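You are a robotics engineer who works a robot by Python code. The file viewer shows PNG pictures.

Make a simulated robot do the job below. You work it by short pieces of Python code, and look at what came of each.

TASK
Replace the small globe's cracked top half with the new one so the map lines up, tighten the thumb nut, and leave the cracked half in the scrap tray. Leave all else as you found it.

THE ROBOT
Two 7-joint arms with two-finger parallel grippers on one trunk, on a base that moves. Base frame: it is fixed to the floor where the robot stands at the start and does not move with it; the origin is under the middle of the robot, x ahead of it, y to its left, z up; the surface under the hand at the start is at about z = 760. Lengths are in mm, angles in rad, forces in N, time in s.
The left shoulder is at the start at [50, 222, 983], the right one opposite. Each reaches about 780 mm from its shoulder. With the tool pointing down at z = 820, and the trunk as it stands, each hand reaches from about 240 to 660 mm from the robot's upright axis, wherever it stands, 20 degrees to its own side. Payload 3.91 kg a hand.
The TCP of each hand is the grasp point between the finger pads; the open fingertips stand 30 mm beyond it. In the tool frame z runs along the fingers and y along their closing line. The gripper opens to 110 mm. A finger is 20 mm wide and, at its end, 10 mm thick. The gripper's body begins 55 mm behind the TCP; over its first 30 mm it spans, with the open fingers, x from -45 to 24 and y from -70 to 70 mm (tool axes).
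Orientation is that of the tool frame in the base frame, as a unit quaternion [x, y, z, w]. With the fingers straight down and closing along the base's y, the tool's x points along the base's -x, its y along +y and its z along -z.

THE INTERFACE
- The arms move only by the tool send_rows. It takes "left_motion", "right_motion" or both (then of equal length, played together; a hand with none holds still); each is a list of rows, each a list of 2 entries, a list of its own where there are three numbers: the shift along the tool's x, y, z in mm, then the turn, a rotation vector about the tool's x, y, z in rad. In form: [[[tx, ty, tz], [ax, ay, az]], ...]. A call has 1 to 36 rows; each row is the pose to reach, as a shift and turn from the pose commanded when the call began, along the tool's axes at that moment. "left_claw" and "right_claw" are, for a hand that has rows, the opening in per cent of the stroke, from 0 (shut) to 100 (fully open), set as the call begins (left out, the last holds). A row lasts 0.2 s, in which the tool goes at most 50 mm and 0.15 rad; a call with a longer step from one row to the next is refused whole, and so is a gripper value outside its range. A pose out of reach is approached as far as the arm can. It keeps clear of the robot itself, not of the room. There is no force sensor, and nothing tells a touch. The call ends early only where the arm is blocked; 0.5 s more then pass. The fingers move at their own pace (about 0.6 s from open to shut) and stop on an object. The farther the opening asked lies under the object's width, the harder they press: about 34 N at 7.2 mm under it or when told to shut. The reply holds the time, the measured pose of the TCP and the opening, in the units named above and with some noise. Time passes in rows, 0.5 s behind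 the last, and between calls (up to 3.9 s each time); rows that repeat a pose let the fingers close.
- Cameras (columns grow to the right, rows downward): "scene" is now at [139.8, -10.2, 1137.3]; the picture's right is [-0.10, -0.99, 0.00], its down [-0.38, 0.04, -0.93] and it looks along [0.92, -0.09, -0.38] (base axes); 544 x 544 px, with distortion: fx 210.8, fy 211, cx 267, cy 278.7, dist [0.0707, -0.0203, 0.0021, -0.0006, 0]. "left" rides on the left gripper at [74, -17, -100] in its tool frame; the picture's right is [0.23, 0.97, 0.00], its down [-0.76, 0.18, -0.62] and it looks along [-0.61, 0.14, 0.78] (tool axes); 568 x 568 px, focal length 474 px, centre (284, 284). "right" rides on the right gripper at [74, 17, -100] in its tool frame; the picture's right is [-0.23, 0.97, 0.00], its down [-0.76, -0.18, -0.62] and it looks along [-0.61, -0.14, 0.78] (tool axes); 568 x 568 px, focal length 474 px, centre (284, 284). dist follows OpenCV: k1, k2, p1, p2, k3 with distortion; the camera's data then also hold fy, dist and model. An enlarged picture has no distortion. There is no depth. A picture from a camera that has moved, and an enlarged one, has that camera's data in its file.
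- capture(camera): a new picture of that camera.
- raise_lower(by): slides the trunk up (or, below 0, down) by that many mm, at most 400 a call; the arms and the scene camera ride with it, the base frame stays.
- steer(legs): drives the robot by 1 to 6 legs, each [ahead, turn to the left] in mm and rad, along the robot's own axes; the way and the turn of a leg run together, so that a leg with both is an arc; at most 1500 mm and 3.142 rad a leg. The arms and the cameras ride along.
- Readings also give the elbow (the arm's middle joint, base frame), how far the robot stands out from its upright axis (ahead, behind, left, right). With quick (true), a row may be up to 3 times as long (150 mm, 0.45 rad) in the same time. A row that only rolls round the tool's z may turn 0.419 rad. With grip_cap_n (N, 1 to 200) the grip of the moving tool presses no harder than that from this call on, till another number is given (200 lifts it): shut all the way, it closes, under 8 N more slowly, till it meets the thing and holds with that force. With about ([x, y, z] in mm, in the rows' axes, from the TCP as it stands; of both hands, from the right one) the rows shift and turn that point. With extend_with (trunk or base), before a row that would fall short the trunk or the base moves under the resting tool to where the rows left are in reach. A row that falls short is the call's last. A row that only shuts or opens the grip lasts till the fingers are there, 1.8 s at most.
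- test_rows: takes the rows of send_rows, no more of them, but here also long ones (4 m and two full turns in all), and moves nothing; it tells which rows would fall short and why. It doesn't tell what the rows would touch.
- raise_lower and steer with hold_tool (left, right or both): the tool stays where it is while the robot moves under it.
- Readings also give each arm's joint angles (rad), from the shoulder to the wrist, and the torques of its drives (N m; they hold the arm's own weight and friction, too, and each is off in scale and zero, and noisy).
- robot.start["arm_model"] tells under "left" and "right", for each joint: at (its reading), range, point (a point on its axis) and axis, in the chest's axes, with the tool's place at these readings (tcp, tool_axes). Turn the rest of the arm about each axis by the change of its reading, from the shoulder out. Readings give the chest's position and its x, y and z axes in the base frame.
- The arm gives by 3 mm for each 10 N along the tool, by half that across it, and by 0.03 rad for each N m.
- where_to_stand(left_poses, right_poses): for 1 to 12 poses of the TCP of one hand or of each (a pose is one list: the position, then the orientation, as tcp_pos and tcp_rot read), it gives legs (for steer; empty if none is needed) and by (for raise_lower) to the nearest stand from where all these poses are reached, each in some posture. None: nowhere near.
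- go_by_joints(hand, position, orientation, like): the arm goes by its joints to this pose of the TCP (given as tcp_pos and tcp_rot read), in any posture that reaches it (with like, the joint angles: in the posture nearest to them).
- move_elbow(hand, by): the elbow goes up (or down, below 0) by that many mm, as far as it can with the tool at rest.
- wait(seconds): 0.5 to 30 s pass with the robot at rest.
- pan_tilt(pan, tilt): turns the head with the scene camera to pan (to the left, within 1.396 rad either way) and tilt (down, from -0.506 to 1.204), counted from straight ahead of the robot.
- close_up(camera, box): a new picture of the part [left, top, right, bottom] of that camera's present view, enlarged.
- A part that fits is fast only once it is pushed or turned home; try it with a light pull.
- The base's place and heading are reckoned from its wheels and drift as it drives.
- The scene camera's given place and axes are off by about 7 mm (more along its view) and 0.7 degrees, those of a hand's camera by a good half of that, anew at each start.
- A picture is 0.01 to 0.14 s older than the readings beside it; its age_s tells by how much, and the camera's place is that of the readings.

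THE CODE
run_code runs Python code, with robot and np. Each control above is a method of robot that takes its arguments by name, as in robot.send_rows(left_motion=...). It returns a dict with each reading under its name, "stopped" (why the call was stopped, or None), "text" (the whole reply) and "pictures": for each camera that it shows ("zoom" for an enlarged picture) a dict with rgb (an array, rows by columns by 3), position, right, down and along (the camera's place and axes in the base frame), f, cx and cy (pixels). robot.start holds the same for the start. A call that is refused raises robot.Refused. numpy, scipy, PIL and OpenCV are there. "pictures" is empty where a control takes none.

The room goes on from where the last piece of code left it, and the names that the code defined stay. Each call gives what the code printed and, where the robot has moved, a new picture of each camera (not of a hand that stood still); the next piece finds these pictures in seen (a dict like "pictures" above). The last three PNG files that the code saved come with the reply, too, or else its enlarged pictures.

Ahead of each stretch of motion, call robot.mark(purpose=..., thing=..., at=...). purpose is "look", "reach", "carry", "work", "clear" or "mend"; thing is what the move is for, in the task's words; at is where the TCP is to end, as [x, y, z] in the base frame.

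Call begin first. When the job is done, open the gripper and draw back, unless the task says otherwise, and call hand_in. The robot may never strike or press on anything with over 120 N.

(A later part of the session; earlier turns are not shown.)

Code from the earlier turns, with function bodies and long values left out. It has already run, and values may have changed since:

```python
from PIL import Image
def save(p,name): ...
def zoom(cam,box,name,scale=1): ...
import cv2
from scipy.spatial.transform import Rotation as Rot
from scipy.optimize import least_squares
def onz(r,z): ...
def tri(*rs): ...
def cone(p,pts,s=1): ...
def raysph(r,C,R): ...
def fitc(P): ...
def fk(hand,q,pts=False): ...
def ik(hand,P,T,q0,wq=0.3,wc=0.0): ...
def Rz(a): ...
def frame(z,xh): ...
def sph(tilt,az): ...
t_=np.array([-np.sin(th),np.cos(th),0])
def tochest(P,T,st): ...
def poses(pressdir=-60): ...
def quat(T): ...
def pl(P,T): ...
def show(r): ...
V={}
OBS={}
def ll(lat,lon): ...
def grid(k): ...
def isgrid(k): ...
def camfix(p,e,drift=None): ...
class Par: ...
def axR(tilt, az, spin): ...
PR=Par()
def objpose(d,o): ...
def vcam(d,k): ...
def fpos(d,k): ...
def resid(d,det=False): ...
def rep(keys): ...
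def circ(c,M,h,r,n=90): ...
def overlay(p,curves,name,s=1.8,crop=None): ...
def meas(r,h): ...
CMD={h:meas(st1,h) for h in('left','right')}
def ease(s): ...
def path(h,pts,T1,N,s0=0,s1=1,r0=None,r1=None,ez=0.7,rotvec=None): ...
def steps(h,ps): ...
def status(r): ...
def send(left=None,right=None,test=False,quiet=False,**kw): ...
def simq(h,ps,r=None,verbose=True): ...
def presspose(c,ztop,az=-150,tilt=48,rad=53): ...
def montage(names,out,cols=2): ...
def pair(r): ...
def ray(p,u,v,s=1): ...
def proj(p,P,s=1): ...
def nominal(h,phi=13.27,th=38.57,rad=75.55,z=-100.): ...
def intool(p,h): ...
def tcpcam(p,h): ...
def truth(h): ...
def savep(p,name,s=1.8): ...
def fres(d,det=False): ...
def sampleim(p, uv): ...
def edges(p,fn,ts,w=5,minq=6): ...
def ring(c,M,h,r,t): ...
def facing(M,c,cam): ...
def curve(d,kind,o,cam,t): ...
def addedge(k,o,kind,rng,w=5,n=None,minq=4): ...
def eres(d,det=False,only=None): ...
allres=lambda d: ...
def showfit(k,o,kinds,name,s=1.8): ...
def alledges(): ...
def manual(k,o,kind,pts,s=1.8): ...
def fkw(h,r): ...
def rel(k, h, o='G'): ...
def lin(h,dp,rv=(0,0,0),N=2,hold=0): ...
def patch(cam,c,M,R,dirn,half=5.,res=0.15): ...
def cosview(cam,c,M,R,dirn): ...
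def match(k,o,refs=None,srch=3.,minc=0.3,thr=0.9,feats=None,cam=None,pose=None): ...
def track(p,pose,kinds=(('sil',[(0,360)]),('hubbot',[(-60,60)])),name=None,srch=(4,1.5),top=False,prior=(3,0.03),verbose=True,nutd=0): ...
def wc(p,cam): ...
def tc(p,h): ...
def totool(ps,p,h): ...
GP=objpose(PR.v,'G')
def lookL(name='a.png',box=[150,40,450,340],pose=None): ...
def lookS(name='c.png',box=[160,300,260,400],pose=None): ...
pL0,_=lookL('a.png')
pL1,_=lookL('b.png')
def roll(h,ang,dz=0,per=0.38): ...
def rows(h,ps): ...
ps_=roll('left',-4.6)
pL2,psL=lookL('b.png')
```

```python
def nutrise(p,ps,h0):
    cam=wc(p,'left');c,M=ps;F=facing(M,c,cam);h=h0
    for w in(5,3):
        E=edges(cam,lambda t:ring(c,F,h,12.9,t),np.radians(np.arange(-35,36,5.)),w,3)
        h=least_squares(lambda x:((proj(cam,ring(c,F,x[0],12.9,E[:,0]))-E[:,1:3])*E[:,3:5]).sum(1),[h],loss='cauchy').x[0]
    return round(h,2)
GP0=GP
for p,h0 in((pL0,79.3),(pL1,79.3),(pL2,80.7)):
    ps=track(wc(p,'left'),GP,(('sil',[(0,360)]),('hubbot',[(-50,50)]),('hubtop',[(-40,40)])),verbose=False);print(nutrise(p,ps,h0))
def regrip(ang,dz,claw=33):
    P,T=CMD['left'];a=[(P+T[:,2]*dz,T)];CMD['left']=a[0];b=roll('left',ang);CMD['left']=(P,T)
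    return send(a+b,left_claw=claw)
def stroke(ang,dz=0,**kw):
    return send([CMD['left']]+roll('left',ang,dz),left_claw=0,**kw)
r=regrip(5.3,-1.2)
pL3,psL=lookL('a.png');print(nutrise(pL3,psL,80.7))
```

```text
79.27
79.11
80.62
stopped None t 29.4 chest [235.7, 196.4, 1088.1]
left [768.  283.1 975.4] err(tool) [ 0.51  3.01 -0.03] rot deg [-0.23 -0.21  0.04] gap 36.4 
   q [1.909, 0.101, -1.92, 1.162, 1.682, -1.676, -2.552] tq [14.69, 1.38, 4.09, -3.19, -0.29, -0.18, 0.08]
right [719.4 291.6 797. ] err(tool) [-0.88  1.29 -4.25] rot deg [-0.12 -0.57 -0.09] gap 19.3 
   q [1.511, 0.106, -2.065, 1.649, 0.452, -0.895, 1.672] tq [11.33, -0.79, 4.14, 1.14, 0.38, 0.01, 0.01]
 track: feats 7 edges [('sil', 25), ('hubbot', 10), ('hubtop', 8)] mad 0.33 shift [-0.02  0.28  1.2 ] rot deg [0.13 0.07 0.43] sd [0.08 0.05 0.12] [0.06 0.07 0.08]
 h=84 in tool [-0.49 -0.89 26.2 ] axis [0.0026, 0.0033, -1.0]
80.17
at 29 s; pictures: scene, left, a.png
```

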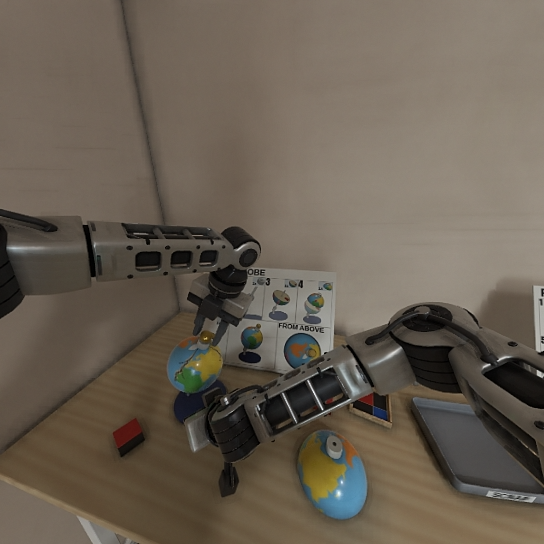

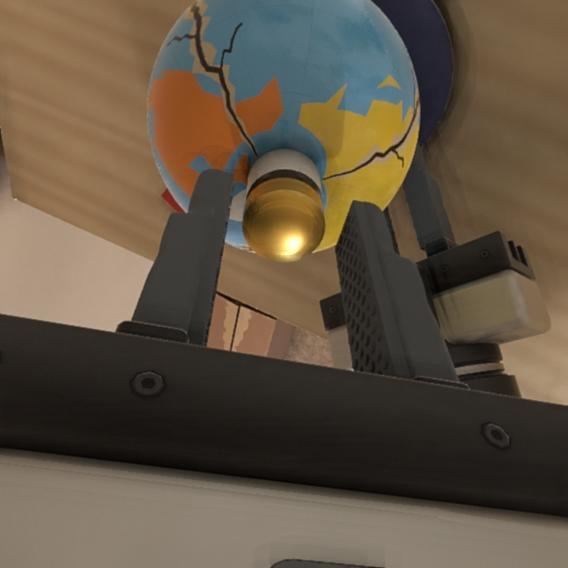

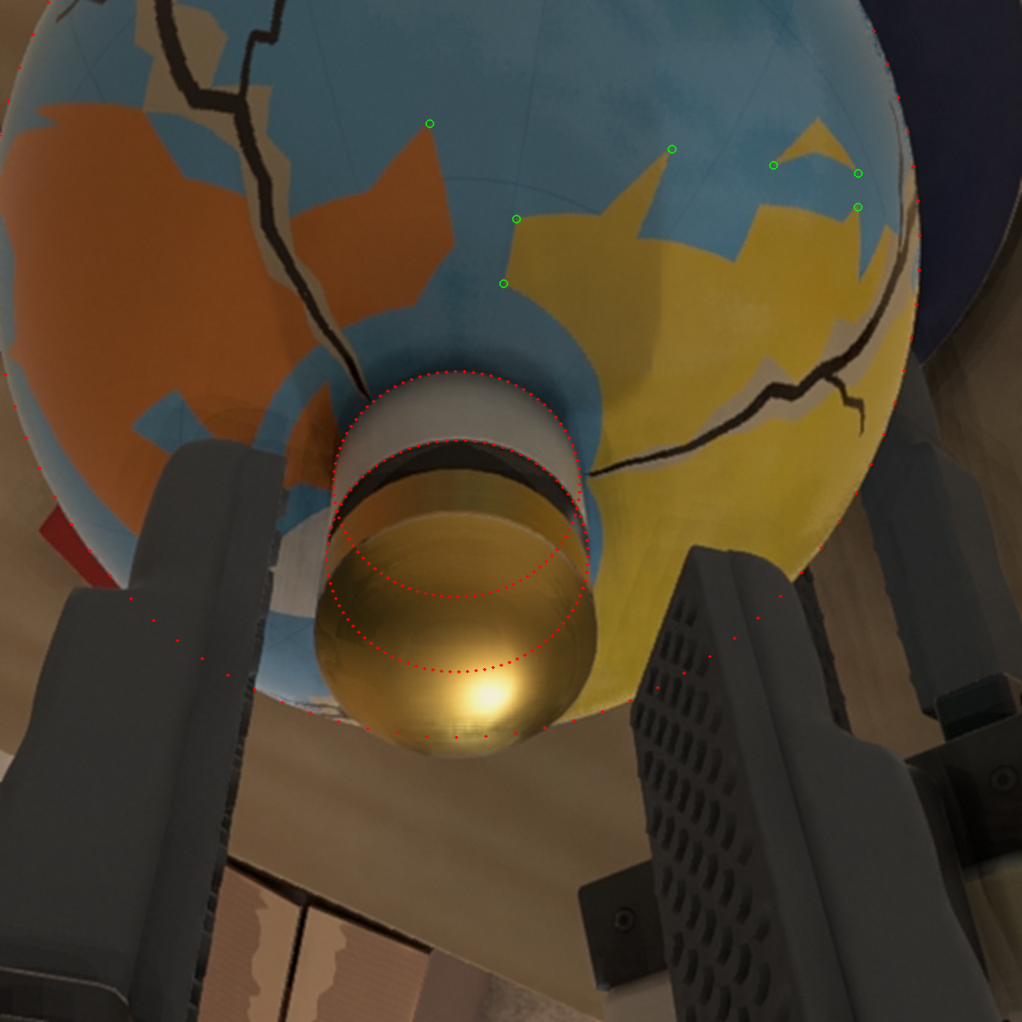

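```python
def stroke(ang,dp=(0,0,0),dz=0,hold=1,**kw):
    P,T=CMD['left'];a=[(P+T@np.array(dp,float),T)]*(1+hold);CMD['left']=a[0];b=roll('left',ang,dz);CMD['left']=(P,T)
    return send(a+b,left_claw=0,**kw)
try:
    r=stroke(-5.3,(-0.3,-0.6,0.9),dz=-1.6)
except robot.Refused as e:
    print('refused',e)
    r=stroke(-5.3,(-0.3,-0.6,0.7))
pL4,psL=lookL('a.png');print(nutrise(pL4,psL,81.7));pS2,_=lookS()
```

```text
stopped None t 33.4 chest [235.9, 196.5, 1088.4]
left [767.2 285.1 978.1] err(tool) [ 0.53  1.19 -1.16] rot deg [ 0.05  0.06 -0.46] gap 24.8 
   q [2.075, 0.016, -2.22, 1.171, 1.965, -1.489, 2.712] tq [14.73, 1.19, 3.39, -4.15, 0.03, -0.66, 0.1]
right [719.4 291.6 797. ] err(tool) [-0.88  1.29 -4.25] rot deg [-0.12 -0.57 -0.09] gap 19.3 
   q [1.511, 0.106, -2.066, 1.649, 0.452, -0.895, 1.672] tq [11.77, -0.09, 4.26, 1.34, 0.36, 0.08, 0.02]
 track: feats 6 edges [('sil', 25), ('hubbot', 10), ('hubtop', 8)] mad 0.36 shift [-1.64  2.72  0.91] rot deg [ 0.43 -0.05  0.37] sd [0.06 0.11 0.1 ] [0.07 0.07 0.09]
 h=84 in tool [ 0.02  0.02 26.57] axis [0.0069, 0.0011, -1.0]
81.58
 track: feats 19 edges [('sil', 52), ('hubbot', 12)] mad 0.16 shift [-0.04  0.49  0.45] rot deg [-0.03 -0.05  0.32] sd [0.24 0.11 0.24] [0.07 0.08 0.08]
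at 33 s; pictures: scene, left, a.png, c.png
```

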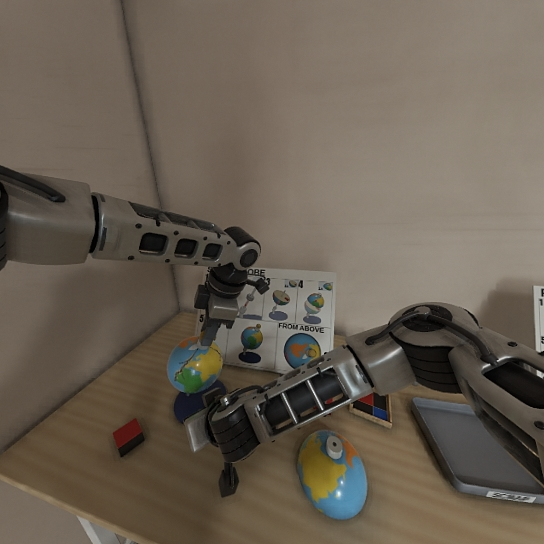

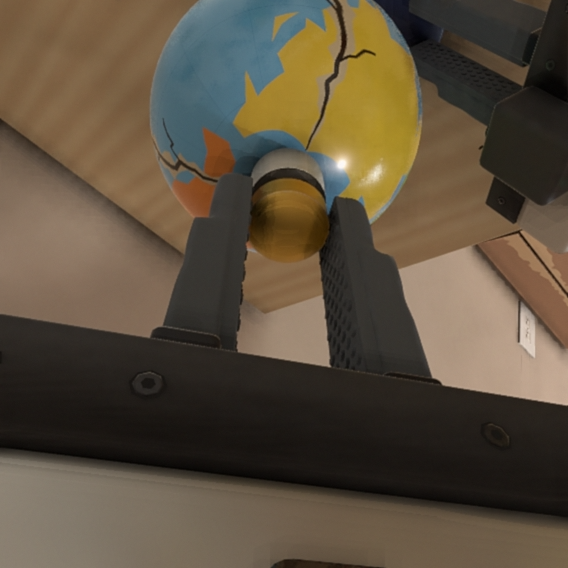

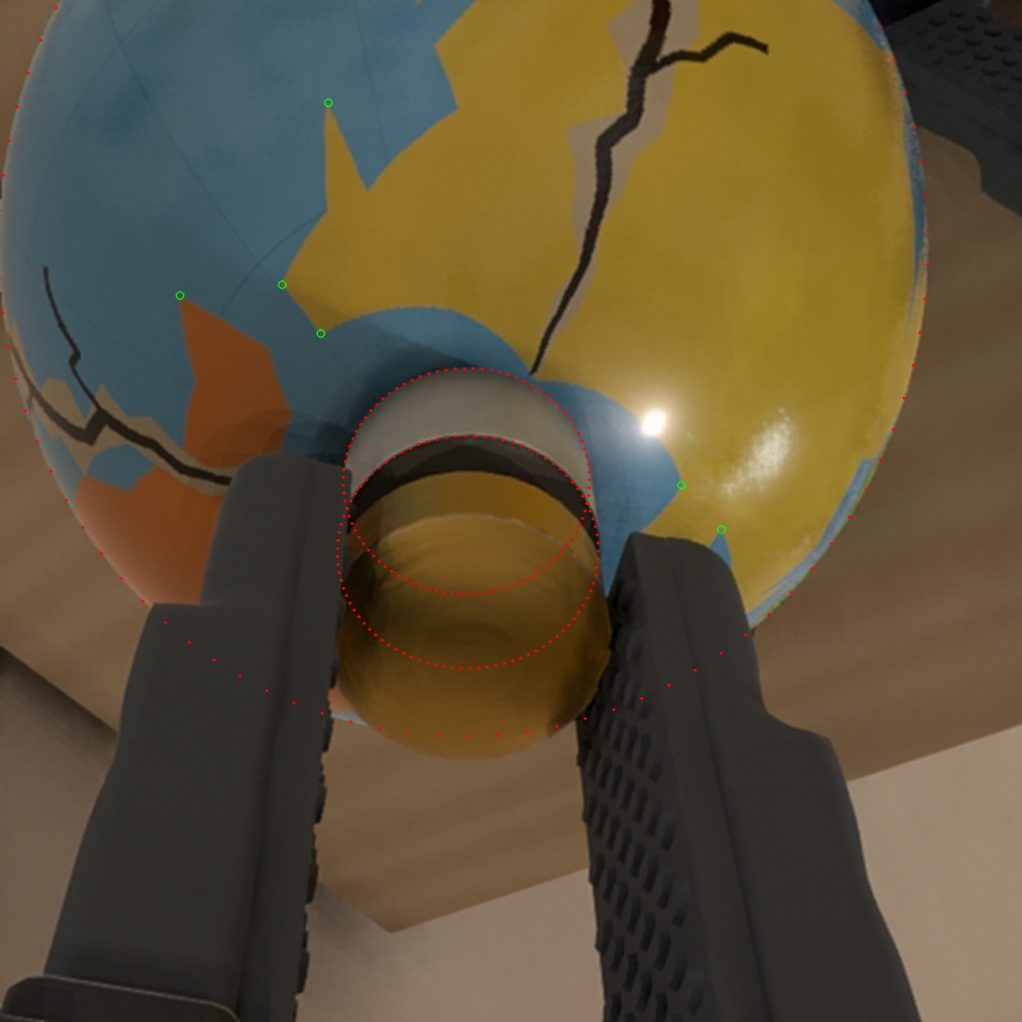

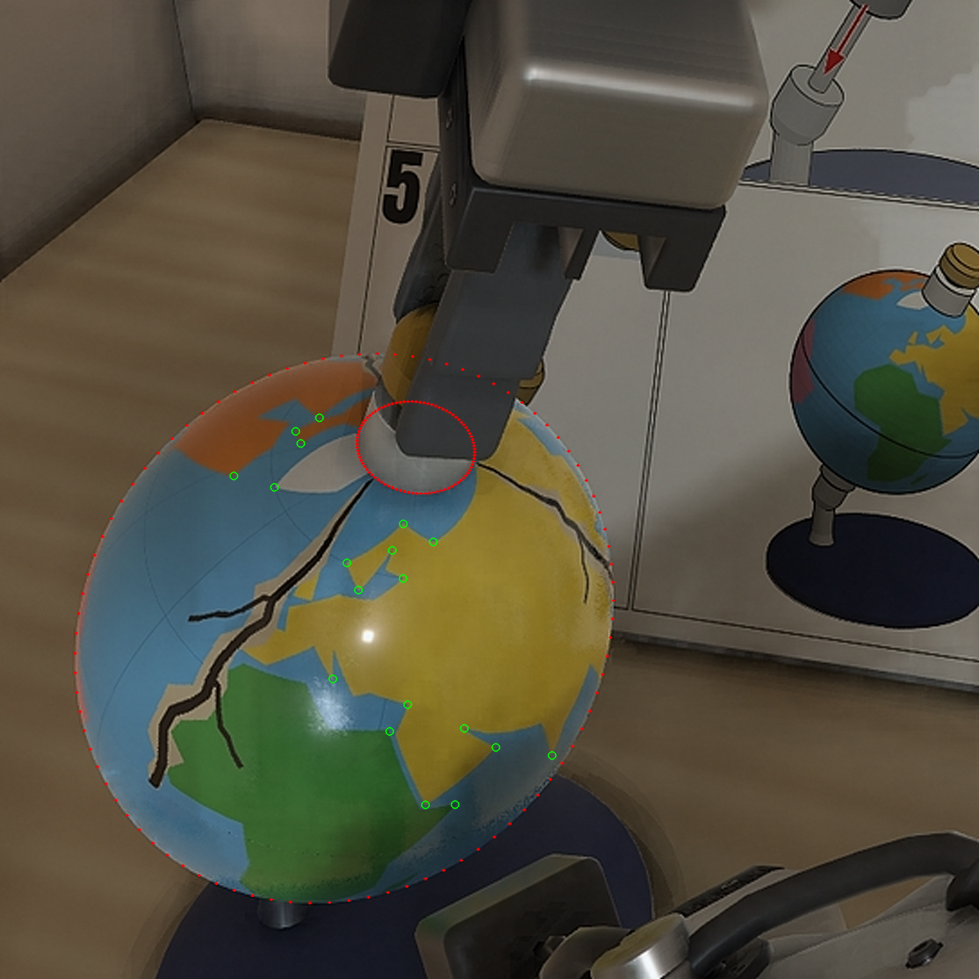

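```python
r=send(lin('left',[0,0,-1.6],N=1))
pL5,psL=lookL('a.png');print(nutrise(pL5,psL,82.3));pS2,_=lookS(None)
```

```text
stopped None t 33.7 chest [235.9, 196.5, 1088.4]
left [767.1 285.  978.1] err(tool) [0.6  1.31 0.39] rot deg [ 0.05  0.06 -0.46] gap 24.8 
   q [2.075, 0.016, -2.22, 1.171, 1.965, -1.491, 2.712] tq [16.31, 1.5, 3.83, -4.49, -0.06, -0.76, -0.02]
right [719.4 291.6 796.9] err(tool) [-0.81  1.29 -4.18] rot deg [-0.12 -0.57 -0.09] gap 19.3 
   q [1.511, 0.106, -2.066, 1.649, 0.452, -0.895, 1.672] tq [11.94, -0.35, 3.62, 1.08, 0.36, 0.01, 0.0]
 track: feats 6 edges [('sil', 24), ('hubbot', 10), ('hubtop', 8)] mad 0.31 shift [-1.64  2.59  0.98] rot deg [ 0.45 -0.08  0.31] sd [0.06 0.1  0.1 ] [0.07 0.07 0.08]
 h=84 in tool [ 0.02  0.03 26.57] axis [0.0066, 0.0022, -1.0]
81.57
 track: feats 19 edges [('sil', 52), ('hubbot', 12)] mad 0.14 shift [0.08 0.49 0.36] rot deg [ 0.   -0.05  0.31] sd [0.24 0.11 0.24] [0.07 0.08 0.08]
at 34 s; pictures: scene, a.png
```

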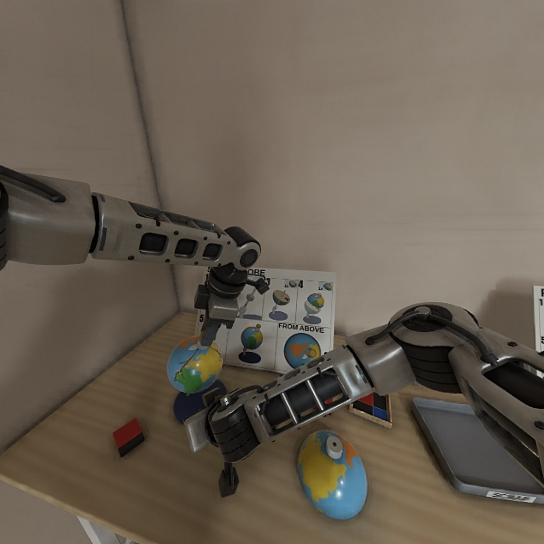

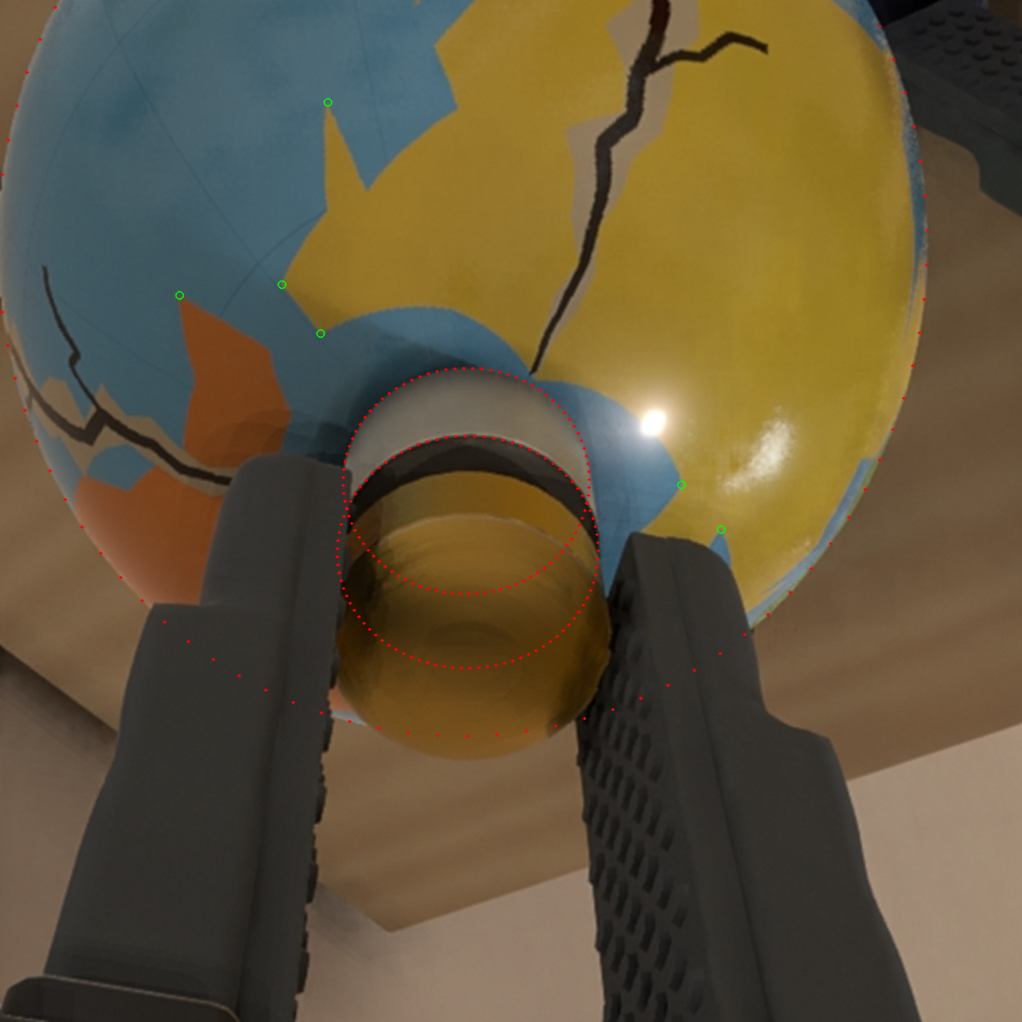

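```python
r=regrip(5.3,2.3)
pL3,psL=lookL(None);h_=nutrise(pL3,psL,81.2);print(h_)
ct_,Mt=totool(psL,pL3,'left');e=ct_+Mt[:,2]*h_;print('nut lower edge in tool',e)
r=stroke(-5.3,(0.6*e[0],0.6*e[1],np.clip(e[2]-28,-2,2)),dz=-2.6)
pL4,psL=lookL('a.png');h_=nutrise(pL4,psL,83);print(h_);pS2,_=lookS(None)
```

```text
stopped None t 37.4 chest [235.7, 196.4, 1088.3]
left [767.5 285.1 978. ] err(tool) [-0.42  1.04 -1.73] rot deg [-0.25 -0.3   0.17] gap 36.7 
   q [1.913, 0.101, -1.925, 1.161, 1.689, -1.674, -2.557] tq [14.53, 1.24, 4.16, -2.64, -0.32, -0.2, 0.07]
right [719.4 291.6 797. ] err(tool) [-0.88  1.29 -4.25] rot deg [-0.12 -0.57 -0.09] gap 19.3 
   q [1.511, 0.105, -2.066, 1.649, 0.452, -0.895, 1.672] tq [11.51, -0.86, 4.15, 1.31, 0.34, -0.02, 0.02]
 track: feats 7 edges [('sil', 28), ('hubbot', 10), ('hubtop', 8)] mad 0.26 shift [0.34 0.55 1.82] rot deg [-0.03  0.07  0.31] sd [0.08 0.05 0.11] [0.05 0.06 0.08]
 h=84 in tool [-0.07 -0.29 26.46] axis [-0.0002, 0.0018, -1.0]
81.08
nut lower edge in tool [-0.07 -0.3  29.38]
stopped None t 41.3 chest [235.6, 196.6, 1088.4]
left [766.9 285.3 976.4] err(tool) [1.02 1.86 0.95] rot deg [ 0.03 -0.17 -0.27] gap 24.9 
   q [2.079, 0.01, -2.231, 1.168, 1.974, -1.485, 2.702] tq [15.74, 1.86, 3.5, -4.6, -0.41, 0.09, 0.1]
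right [719.4 291.7 797. ] err(tool) [-0.91  1.38 -4.21] rot deg [-0.12 -0.57 -0.09] gap 19.3 
   q [1.511, 0.105, -2.066, 1.649, 0.452, -0.895, 1.672] tq [11.78, -0.7, 3.93, 0.93, 0.36, 0.17, -0.05]
 track: feats 6 edges [('sil', 23), ('hubbot', 10), ('hubtop', 8)] mad 0.36 shift [0.8  1.53 1.71] rot deg [ 0.36 -0.29  0.33] sd [0.06 0.11 0.1 ] [0.07 0.07 0.08]
 h=84 in tool [ 0.64  0.05 26.35] axis [0.0041, 0.0022, -1.0]
82.39
 track: feats 19 edges [('sil', 53), ('hubbot', 12)] mad 0.14 shift [0.16 0.6  0.38] rot deg [-0.02 -0.01  0.32] sd [0.24 0.11 0.24] [0.07 0.08 0.08]
at 41 s; pictures: scene, a.png
```

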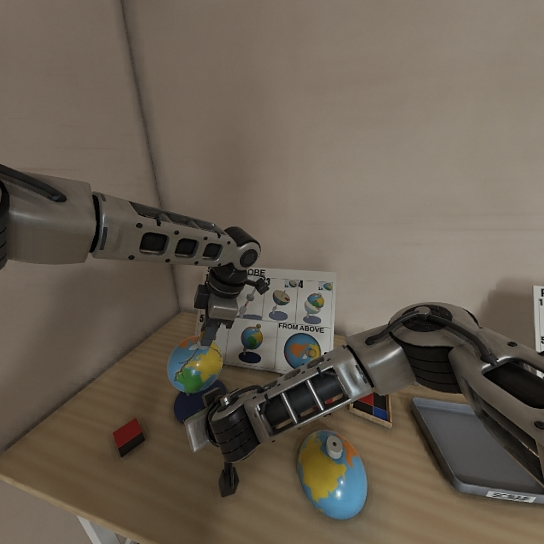

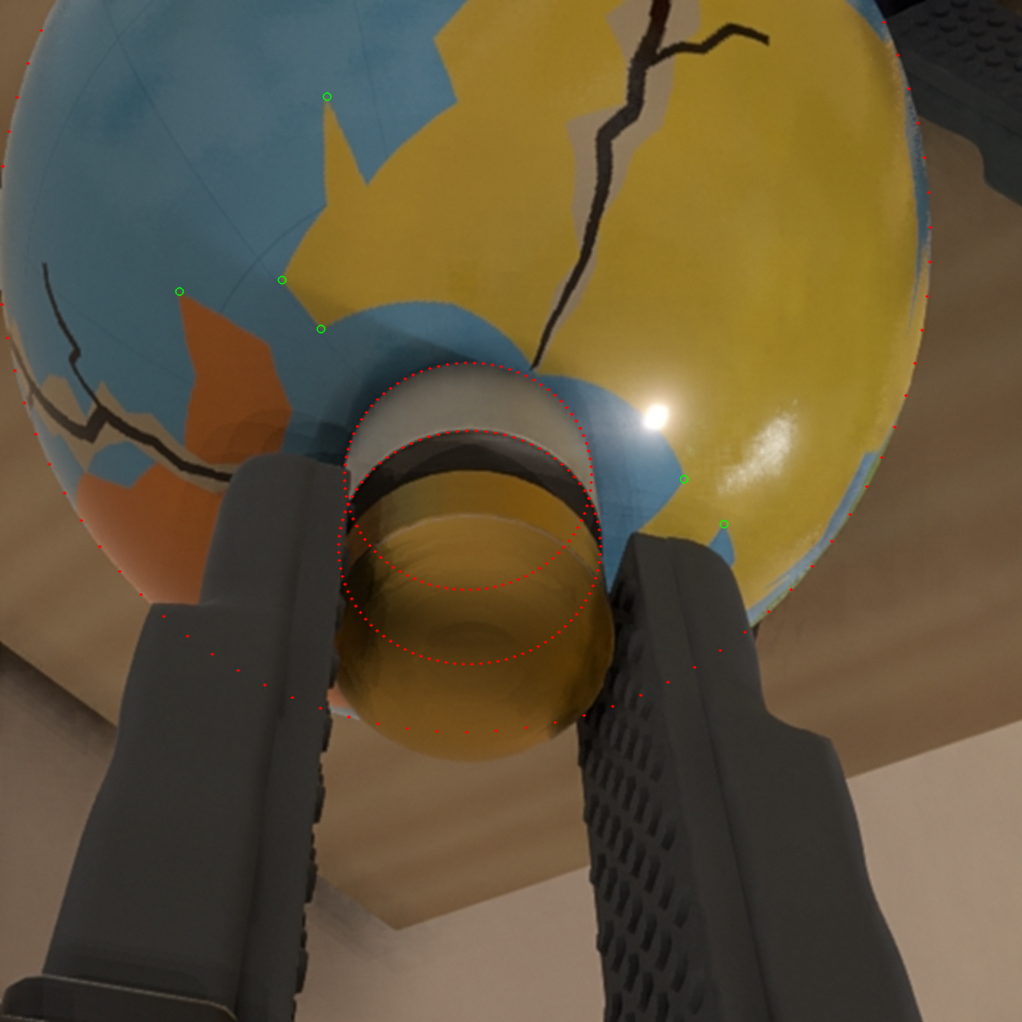

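```python
hprev=82.39
def unscrew_once():
    global hprev,pL4,psL
    r=regrip(5.3,1.5)
    p,ps=lookL(None);h_=nutrise(p,ps,hprev-0.5)
    ct_,Mt=totool(ps,p,'left');e=ct_+Mt[:,2]*h_;print('nut lower edge in tool',h_,e)
    r=stroke(-5.3,(0.6*e[0],0.6*e[1],np.clip(e[2]-28,-2,2)),dz=-3.0)
    pL4,psL=lookL('a.png');h_=nutrise(pL4,psL,hprev+1.5);print('nut h',h_,'rise',h_-hprev);d_=h_-hprev;hprev=h_;lookS(None);return d_
d_=unscrew_once()
```

```text
stopped None t 45.0 chest [235.7, 196.4, 1087.6]
left [767.3 285.5 976.2] err(tool) [-0.68  1.66 -0.24] rot deg [ 0.09 -0.41 -0.04] gap 36.0 
   q [1.913, 0.101, -1.923, 1.159, 1.686, -1.679, -2.555] tq [14.69, 0.72, 4.01, -3.18, -0.28, -0.28, 0.1]
right [719.4 291.6 797. ] err(tool) [-0.88  1.29 -4.25] rot deg [-0.12 -0.57 -0.09] gap 19.3 
   q [1.513, 0.106, -2.065, 1.651, 0.454, -0.895, 1.672] tq [11.21, -0.62, 3.88, 1.38, 0.38, 0.05, -0.03]
 track: feats 7 edges [('sil', 27), ('hubbot', 10), ('hubtop', 8)] mad 0.23 shift [-1.64  1.31  0.9 ] rot deg [-0.03  0.11  0.4 ] sd [0.08 0.05 0.1 ] [0.05 0.06 0.08]
 h=84 in tool [ 0.2   0.66 25.99] axis [-0.0022, -0.0006, -1.0]
nut lower edge in tool 81.94 [ 0.2   0.66 28.05]
stopped None t 49.0 chest [234.4, 196.1, 1090.0]
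left [767.6 283.6 977.9] err(tool) [1.83 1.06 0.47] rot deg [-0.02 -0.03 -0.44] gap 24.7 
   q [2.075, 0.012, -2.218, 1.164, 1.967, -1.496, 2.709] tq [15.45, 1.37, 3.03, -4.6, -0.26, -0.19, 0.05]
right [720.3 291.9 797.7] err(tool) [-2.02  1.1  -4.02] rot deg [-0.12 -0.57 -0.09] gap 19.3 
   q [1.522, 0.099, -2.08, 1.648, 0.454, -0.888, 1.689] tq [11.49, -0.62, 3.78, 1.57, 0.38, -0.07, -0.01]
 track: feats 7 edges [('sil', 26), ('hubbot', 10), ('hubtop', 8)] mad 0.31 shift [0.36 1.79 0.65] rot deg [ 0.37 -0.19  0.46] sd [0.05 0.11 0.09] [0.07 0.06 0.08]
 h=84 in tool [ 0.14 -0.13 28.86] axis [0.0046, 0.0017, -1.0]
nut h 84.2 rise 1.8100000000000023
 track: feats 19 edges [('sil', 53), ('hubbot', 12)] mad 0.16 shift [0.15 0.57 0.43] rot deg [-0.02 -0.01  0.32] sd [0.24 0.11 0.24] [0.07 0.08 0.08]
at 49 s; pictures: scene, a.png
```

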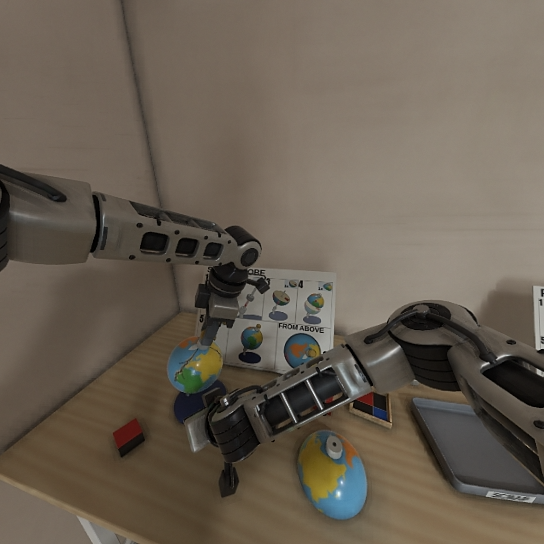

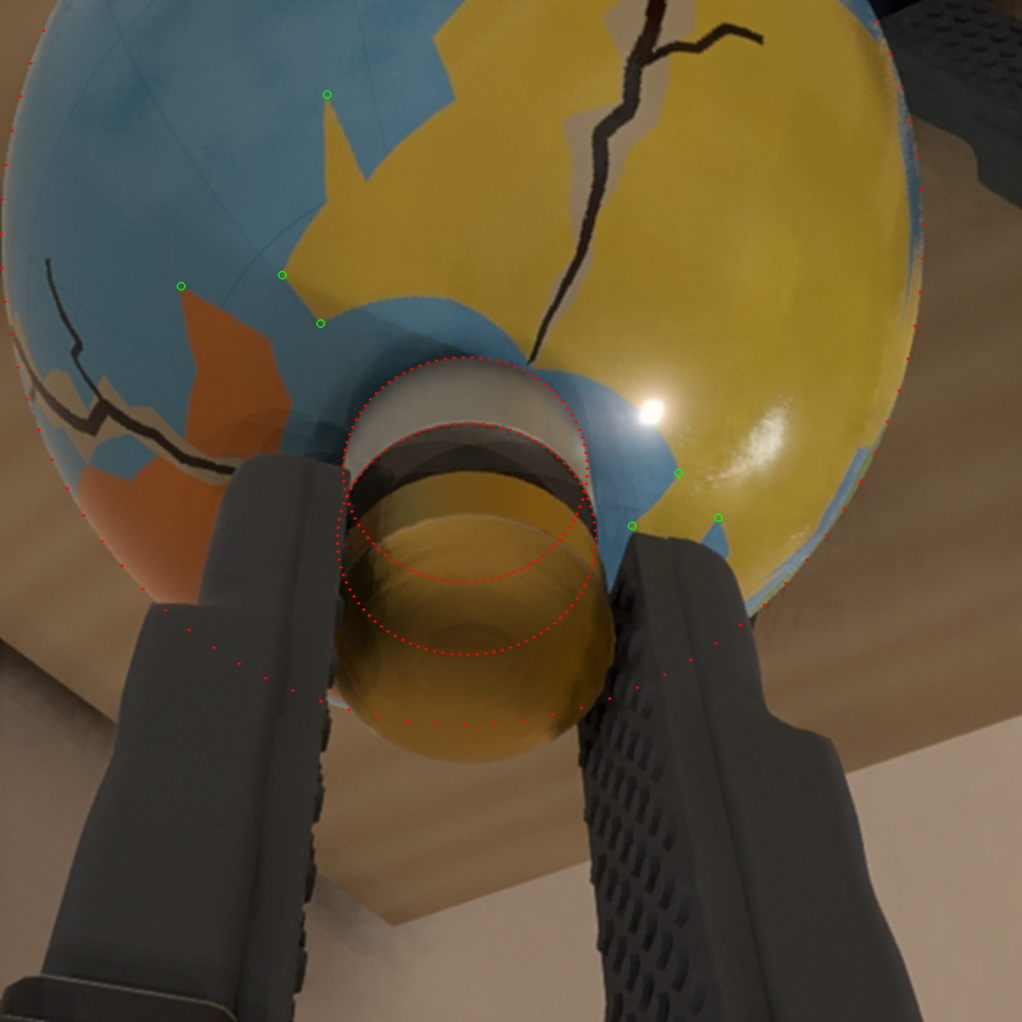

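```python
NUTFREE=(CMD['left'][0].copy(),CMD['left'][1].copy(),pL4,psL)
robot.mark(purpose='carry',thing='thumb nut',at=[float(x) for x in CMD['left'][0]-4*CMD['left'][1][:,2]])
r=send(lin('left',[0,0,-3.5],N=2))
pL5,psL5=lookL('a.png');print(nutrise(pL5,psL5,87.5));pS2,_=lookS()
```

```text
stopped None t 49.7 chest [234.5, 196.1, 1090.0]
left [766.8 283.5 981.6] err(tool) [0.49 1.09 0.43] rot deg [-0.04 -0.26 -0.25] gap 24.7 
   q [2.079, 0.01, -2.213, 1.161, 1.969, -1.503, 2.702] tq [15.39, 2.38, 3.33, -4.23, -0.3, -0.17, 0.04]
right [720.3 291.9 797.8] err(tool) [-2.1   1.1  -4.09] rot deg [-0.13 -0.42 -0.05] gap 19.3 
   q [1.522, 0.099, -2.08, 1.648, 0.454, -0.888, 1.689] tq [11.0, -0.82, 3.75, 0.75, 0.29, 0.02, 0.01]
 track: feats 7 edges [('sil', 26), ('hubbot', 10), ('hubtop', 8)] mad 0.28 shift [1.12 1.38 1.54] rot deg [ 0.33 -0.14  0.26] sd [0.05 0.11 0.1 ] [0.08 0.06 0.08]
 h=84 in tool [ 0.15  0.2  31.96] axis [0.0032, 0.0011, -1.0]
87.15
 track: feats 19 edges [('sil', 54), ('hubbot', 12)] mad 0.14 shift [0.22 0.55 0.34] rot deg [-0.01 -0.    0.3 ] sd [0.24 0.11 0.24] [0.07 0.08 0.08]
at 50 s; pictures: scene, a.png, c.png
```

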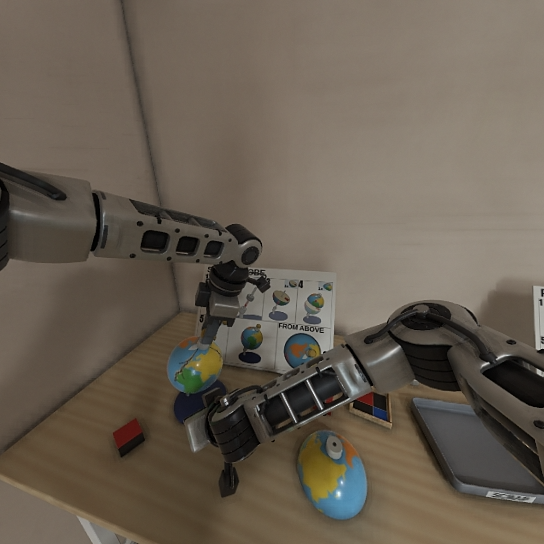

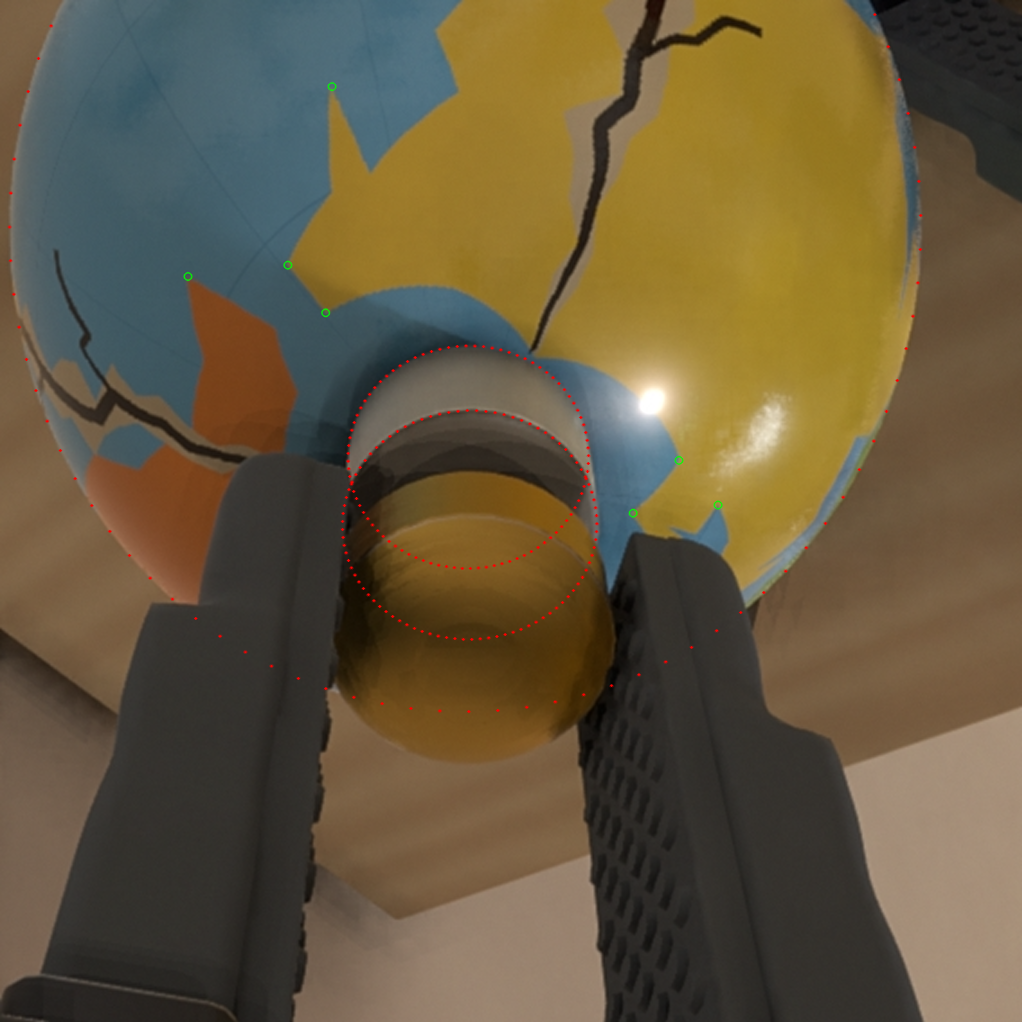

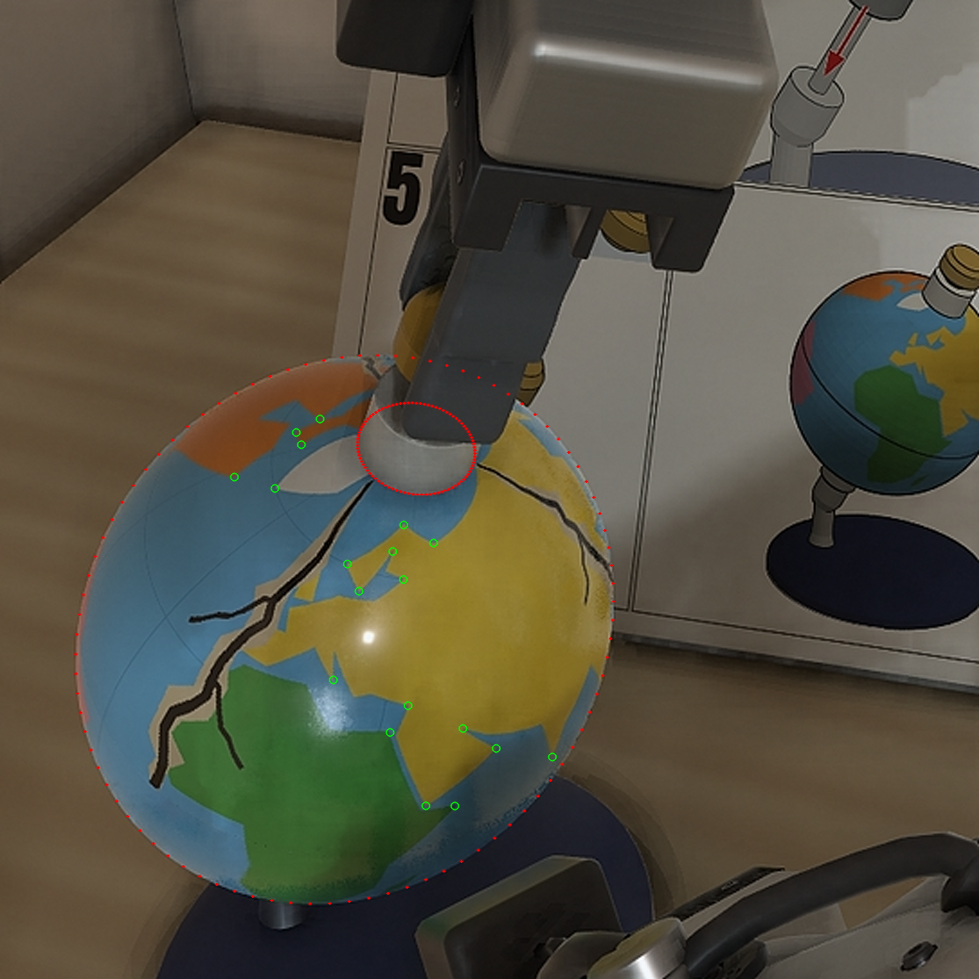

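```python
GP=track(wc(pS2,'scene'),GP0,(('sil',[(0,360)]),('hubbot',[(-60,60)])))
def boxpts(x,y,z,n=4):
    return np.array([[a,b,c] for a in np.linspace(*x,n) for b in np.linspace(*y,n+2) for c in np.linspace(*z,n)])
def handpts(h,gap):
    sg=-1 if h=='left' else 1
    return np.vstack([boxpts((-10,10),(gap/2,gap/2+10),(10,30),3),boxpts((-10,10),(-gap/2-10,-gap/2),(10,30),3),boxpts((-10,10),(gap/2,gap/2+17),(-55,10)),boxpts((-10,10),(-gap/2-17,-gap/2),(-55,10)),
      boxpts((-24,24),(-72,72),(-125,-55),5),boxpts((-47,-24),(-22,22),(-100,-55)),boxpts((55,98),(sg*17-25,sg*17+25),(-130,-85)),boxpts((-45,45),(-45,45),(-235,-125))])
from scipy.spatial import cKDTree
def armcloud(h,s,gap):
    q,el,wr,P,T=s;return handpts(h,gap)@T.T+P,np.linspace(el,wr,12)
def clear(pl_,pr_,gl=25,gr=42,G=None,hmax=86):
    c,M=G or GP;N=len(pl_ or pr_);pl_=pl_ or [CMD['left']]*N;pr_=pr_ or [CMD['right']]*N
    A=simq('left',pl_,verbose=False);B=simq('right',pr_,verbose=False)
    for a,b in zip(A,B):
        (hl,fl),(hr,fr)=armcloud('left',a,gl),armcloud('right',b,gr)
        def dg(X):
            Y=(X-c)@M;rad=np.hypot(Y[:,0],Y[:,1]);return min((np.linalg.norm(Y,axis=1)-60).min(),np.hypot(np.maximum(rad-13,0),np.maximum(np.abs(Y[:,2]-37)-37,0)).min())
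        dd=min(cKDTree(hl).query(hr)[0].min(),cKDTree(hl).query(fr)[0].min()-48,cKDTree(hr).query(fl)[0].min()-48,cKDTree(fl).query(fr)[0].min()-96)
        print('R',b[3].round(),'globe',round(dg(hr)),'zmin',round(hr[:,2].min()),'| L',a[3].round(),'globe',round(dg(hl)),'wall',round(887-max((hl@t_).max(),a[1]@t_+55)),'| arms',round(dd),'q7',a[0][6].round(2),b[0][6].round(2))
    print(A[-1][0],B[-1][0])
c,M=GP;ax=M[:,2]
def azv(a): return np.array([np.cos(np.radians(a)),np.sin(np.radians(a)),0])
Tins=frame(-ax,azv(258))
N=20
PL,TL=CMD['left']
plf=path('left',[PL+ax*25,PL+ax*45+[-15,40,5],np.array([675,505,1040.])],TL,N,s1=0.7,ez=0.6)
PRr,TRr=CMD['right']
pr=path('right',[PRr+[0,0,9]-TRr[:,2]*5,PRr+[0,0,14]-TRr[:,2]*40,np.array([668,238,905.]),np.array([705,232,1000.]),c+ax*150+[-8,-4,0],c+ax*128],Tins,N,r0=0.15,r1=0.9,ez=0.7)
clear(plf,pr);print(steps('left',plf),steps('right',pr));print([ (TL.T@(p[0]-PL)).round(1) for p in plf[:4]])
```

```text
track: feats 19 edges [('sil', 54), ('hubbot', 12)] mad 0.14 shift [0.22 0.55 0.34] rot deg [-0.01 -0.    0.3 ] sd [0.24 0.11 0.24] [0.07 0.08 0.08]
R [721. 291. 800.] globe 20 zmin 773 | L [767. 278. 993.] globe 24 wall 258 | arms 82 q7 2.7 1.6
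R [718. 289. 809.] globe 23 zmin 781 | L [ 764.  275. 1006.] globe 37 wall 256 | arms 85 q7 2.71 1.54
R [711. 286. 818.] globe 30 zmin 790 | L [ 758.  284. 1018.] globe 46 wall 245 | arms 93 q7 2.72 1.49
R [701. 280. 828.] globe 30 zmin 800 | L [ 748.  304. 1028.] globe 52 wall 225 | arms 95 q7 2.73 1.42
R [693. 273. 841.] globe 30 zmin 812 | L [ 739.  324. 1031.] globe 58 wall 206 | arms 94 q7 2.74 1.34
R [684. 263. 856.] globe 35 zmin 827 | L [ 730.  345. 1033.] globe 72 wall 188 | arms 97 q7 2.75 1.25
R [676. 252. 872.] globe 43 zmin 842 | L [ 721.  367. 1035.] globe 85 wall 170 | arms 101 q7 2.75 1.15
R [670. 242. 890.] globe 52 zmin 859 | L [ 712.  391. 1037.] globe 98 wall 153 | arms 112 q7 2.74 1.04
R [668. 238. 909.] globe 57 zmin 878 | L [ 703.  414. 1038.] globe 113 wall 136 | arms 114 q7 2.73 0.91
R [672. 235. 932.] globe 60 zmin 900 | L [ 695.  437. 1039.] globe 129 wall 122 | arms 108 q7 2.7 0.76
R [679. 234. 956.] globe 67 zmin 924 | L [ 688.  459. 1040.] globe 145 wall 108 | arms 104 q7 2.68 0.59
R [689. 233. 979.] globe 67 zmin 946 | L [ 683.  478. 1040.] globe 158 wall 98 | arms 108 q7 2.65 0.42
R [699. 232. 995.] globe 68 zmin 962 | L [ 678.  494. 1040.] globe 166 wall 89 | arms 115 q7 2.62 0.27
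R [ 711.  233. 1003.] globe 67 zmin 970 | L [ 675.  505. 1040.] globe 171 wall 84 | arms 121 q7 2.6 0.13
R [ 726.  243. 1008.] globe 60 zmin 975 | L [ 675.  505. 1040.] globe 171 wall 83 | arms 113 q7 2.6 0.0
R [ 742.  255. 1012.] globe 54 zmin 979 | L [ 675.  505. 1040.] globe 171 wall 83 | arms 104 q7 2.6 -0.12
R [ 753.  265. 1013.] globe 50 zmin 980 | L [ 675.  505. 1040.] globe 171 wall 82 | arms 97 q7 2.6 -0.22
R [ 759.  271. 1010.] globe 43 zmin 977 | L [ 675.  505. 1040.] globe 171 wall 82 | arms 94 q7 2.6 -0.3
R [ 763.  276. 1000.] globe 33 zmin 967 | L [ 675.  505. 1040.] globe 171 wall 82 | arms 92 q7 2.6 -0.31
R [765. 279. 993.] globe 25 zmin 960 | L [ 675.  505. 1040.] globe 171 wall 82 | arms 90 q7 2.6 -0.31
[ 2.21  0.87 -1.98  1.82  1.62 -1.77  2.6 ] [ 1.67  0.1  -1.45  1.14  1.68 -1.33 -0.31]
(np.float64(25.084081529717817), 0.0) (np.float64(25.81587010274268), 0.07427210141496028)
[array([  2. ,  -0.3, -12.2]), array([ -0. ,  -0. , -25.2]), array([-14.1,   1.8, -34.3]), array([-38.4,   5.6, -37. ])]
at 50 s; pictures: none, as the robot has not moved
```

```python
plf=path('left',[PL+ax*6,PL+ax*12,PL+ax*20,PL+ax*28,PL+ax*45+[-15,40,5],np.array([678,495,1040.])],TL,N,s1=0.75,ez=0.75)
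print([ (TL.T@(p[0]-PL)).round(1) for p in plf[:5]])
robot.mark(purpose='reach',thing="cracked top half (the left hand holds the thumb nut aside)",at=[float(x) for x in pr[-1][0]])
r=send(plf,pr,right_claw=38)
def lookR(name='b.png',box=[130,0,460,330],pose=None,kinds=(('sil',[(0,360)]),('hubbot',[(-50,50)]),('hubtop',[(-40,40)])),top=False,srch=(4,1.5)):
    p=robot.close_up(camera='right',box=box)['pictures']['zoom']
    ps=track(wc(p,'right'),pose or GP,kinds,name,top=top,srch=srch);ct_,Mt=totool(ps,p,'right')
    print(' hub(h=68) in tool',ct_+Mt[:,2]*68,'axis',Mt[:,2].round(4).tolist(),'lon0 az',np.degrees(np.arctan2(Mt[1,0],Mt[0,0])).round(2));return p,ps
pR1,psR=lookR();pS3,psS=lookS()
```

```text
[array([ 0. , -0. , -7.1]), array([  0. ,  -0. , -18.9]), array([ -3.2,   0.3, -31.8]), array([-22.5,   3. , -37.2]), array([-45.5,   7.1, -35.9])]
stopped None t 54.8 chest [235.2, 196.4, 1089.6]
left [ 676.9  494.6 1040.9] err(tool) [-0.2   0.94 -1.12] rot deg [-0.04 -0.26 -0.25] gap 24.7 
   q [2.391, 0.763, -2.227, 1.82, 1.749, -1.618, 2.616] tq [11.21, -2.95, 4.67, -3.39, -0.26, -0.32, 0.07]
right [764.6 279.  992.9] err(tool) [0.03 0.73 0.37] rot deg [-0.14 -0.    0.2 ] gap 41.2 
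   q [1.899, 0.093, -1.838, 1.148, 2.07, -1.107, -0.38] tq [18.75, 0.81, 7.09, 0.12, 0.21, 0.2, -0.06]
 track: feats 21 edges [('sil', 40), ('hubbot', 9), ('hubtop', 8)] mad 0.24 shift [ 0.92 -1.61  0.01] rot deg [-0.27 -0.05  0.03] sd [0.04 0.07 0.07] [0.06 0.05 0.05]
 hub(h=68) in tool [ 0.11 -1.76 60.13] axis [-0.0028, 0.0052, -1.0] lon0 az 97.59
 track: feats 19 edges [('sil', 54), ('hubbot', 12)] mad 0.17 shift [ 0.06  0.32 -0.1 ] rot deg [-0.01 -0.   -0.01] sd [0.25 0.12 0.26] [0.07 0.08 0.08]
at 55 s; pictures: scene, right, left, b.png, c.png
```

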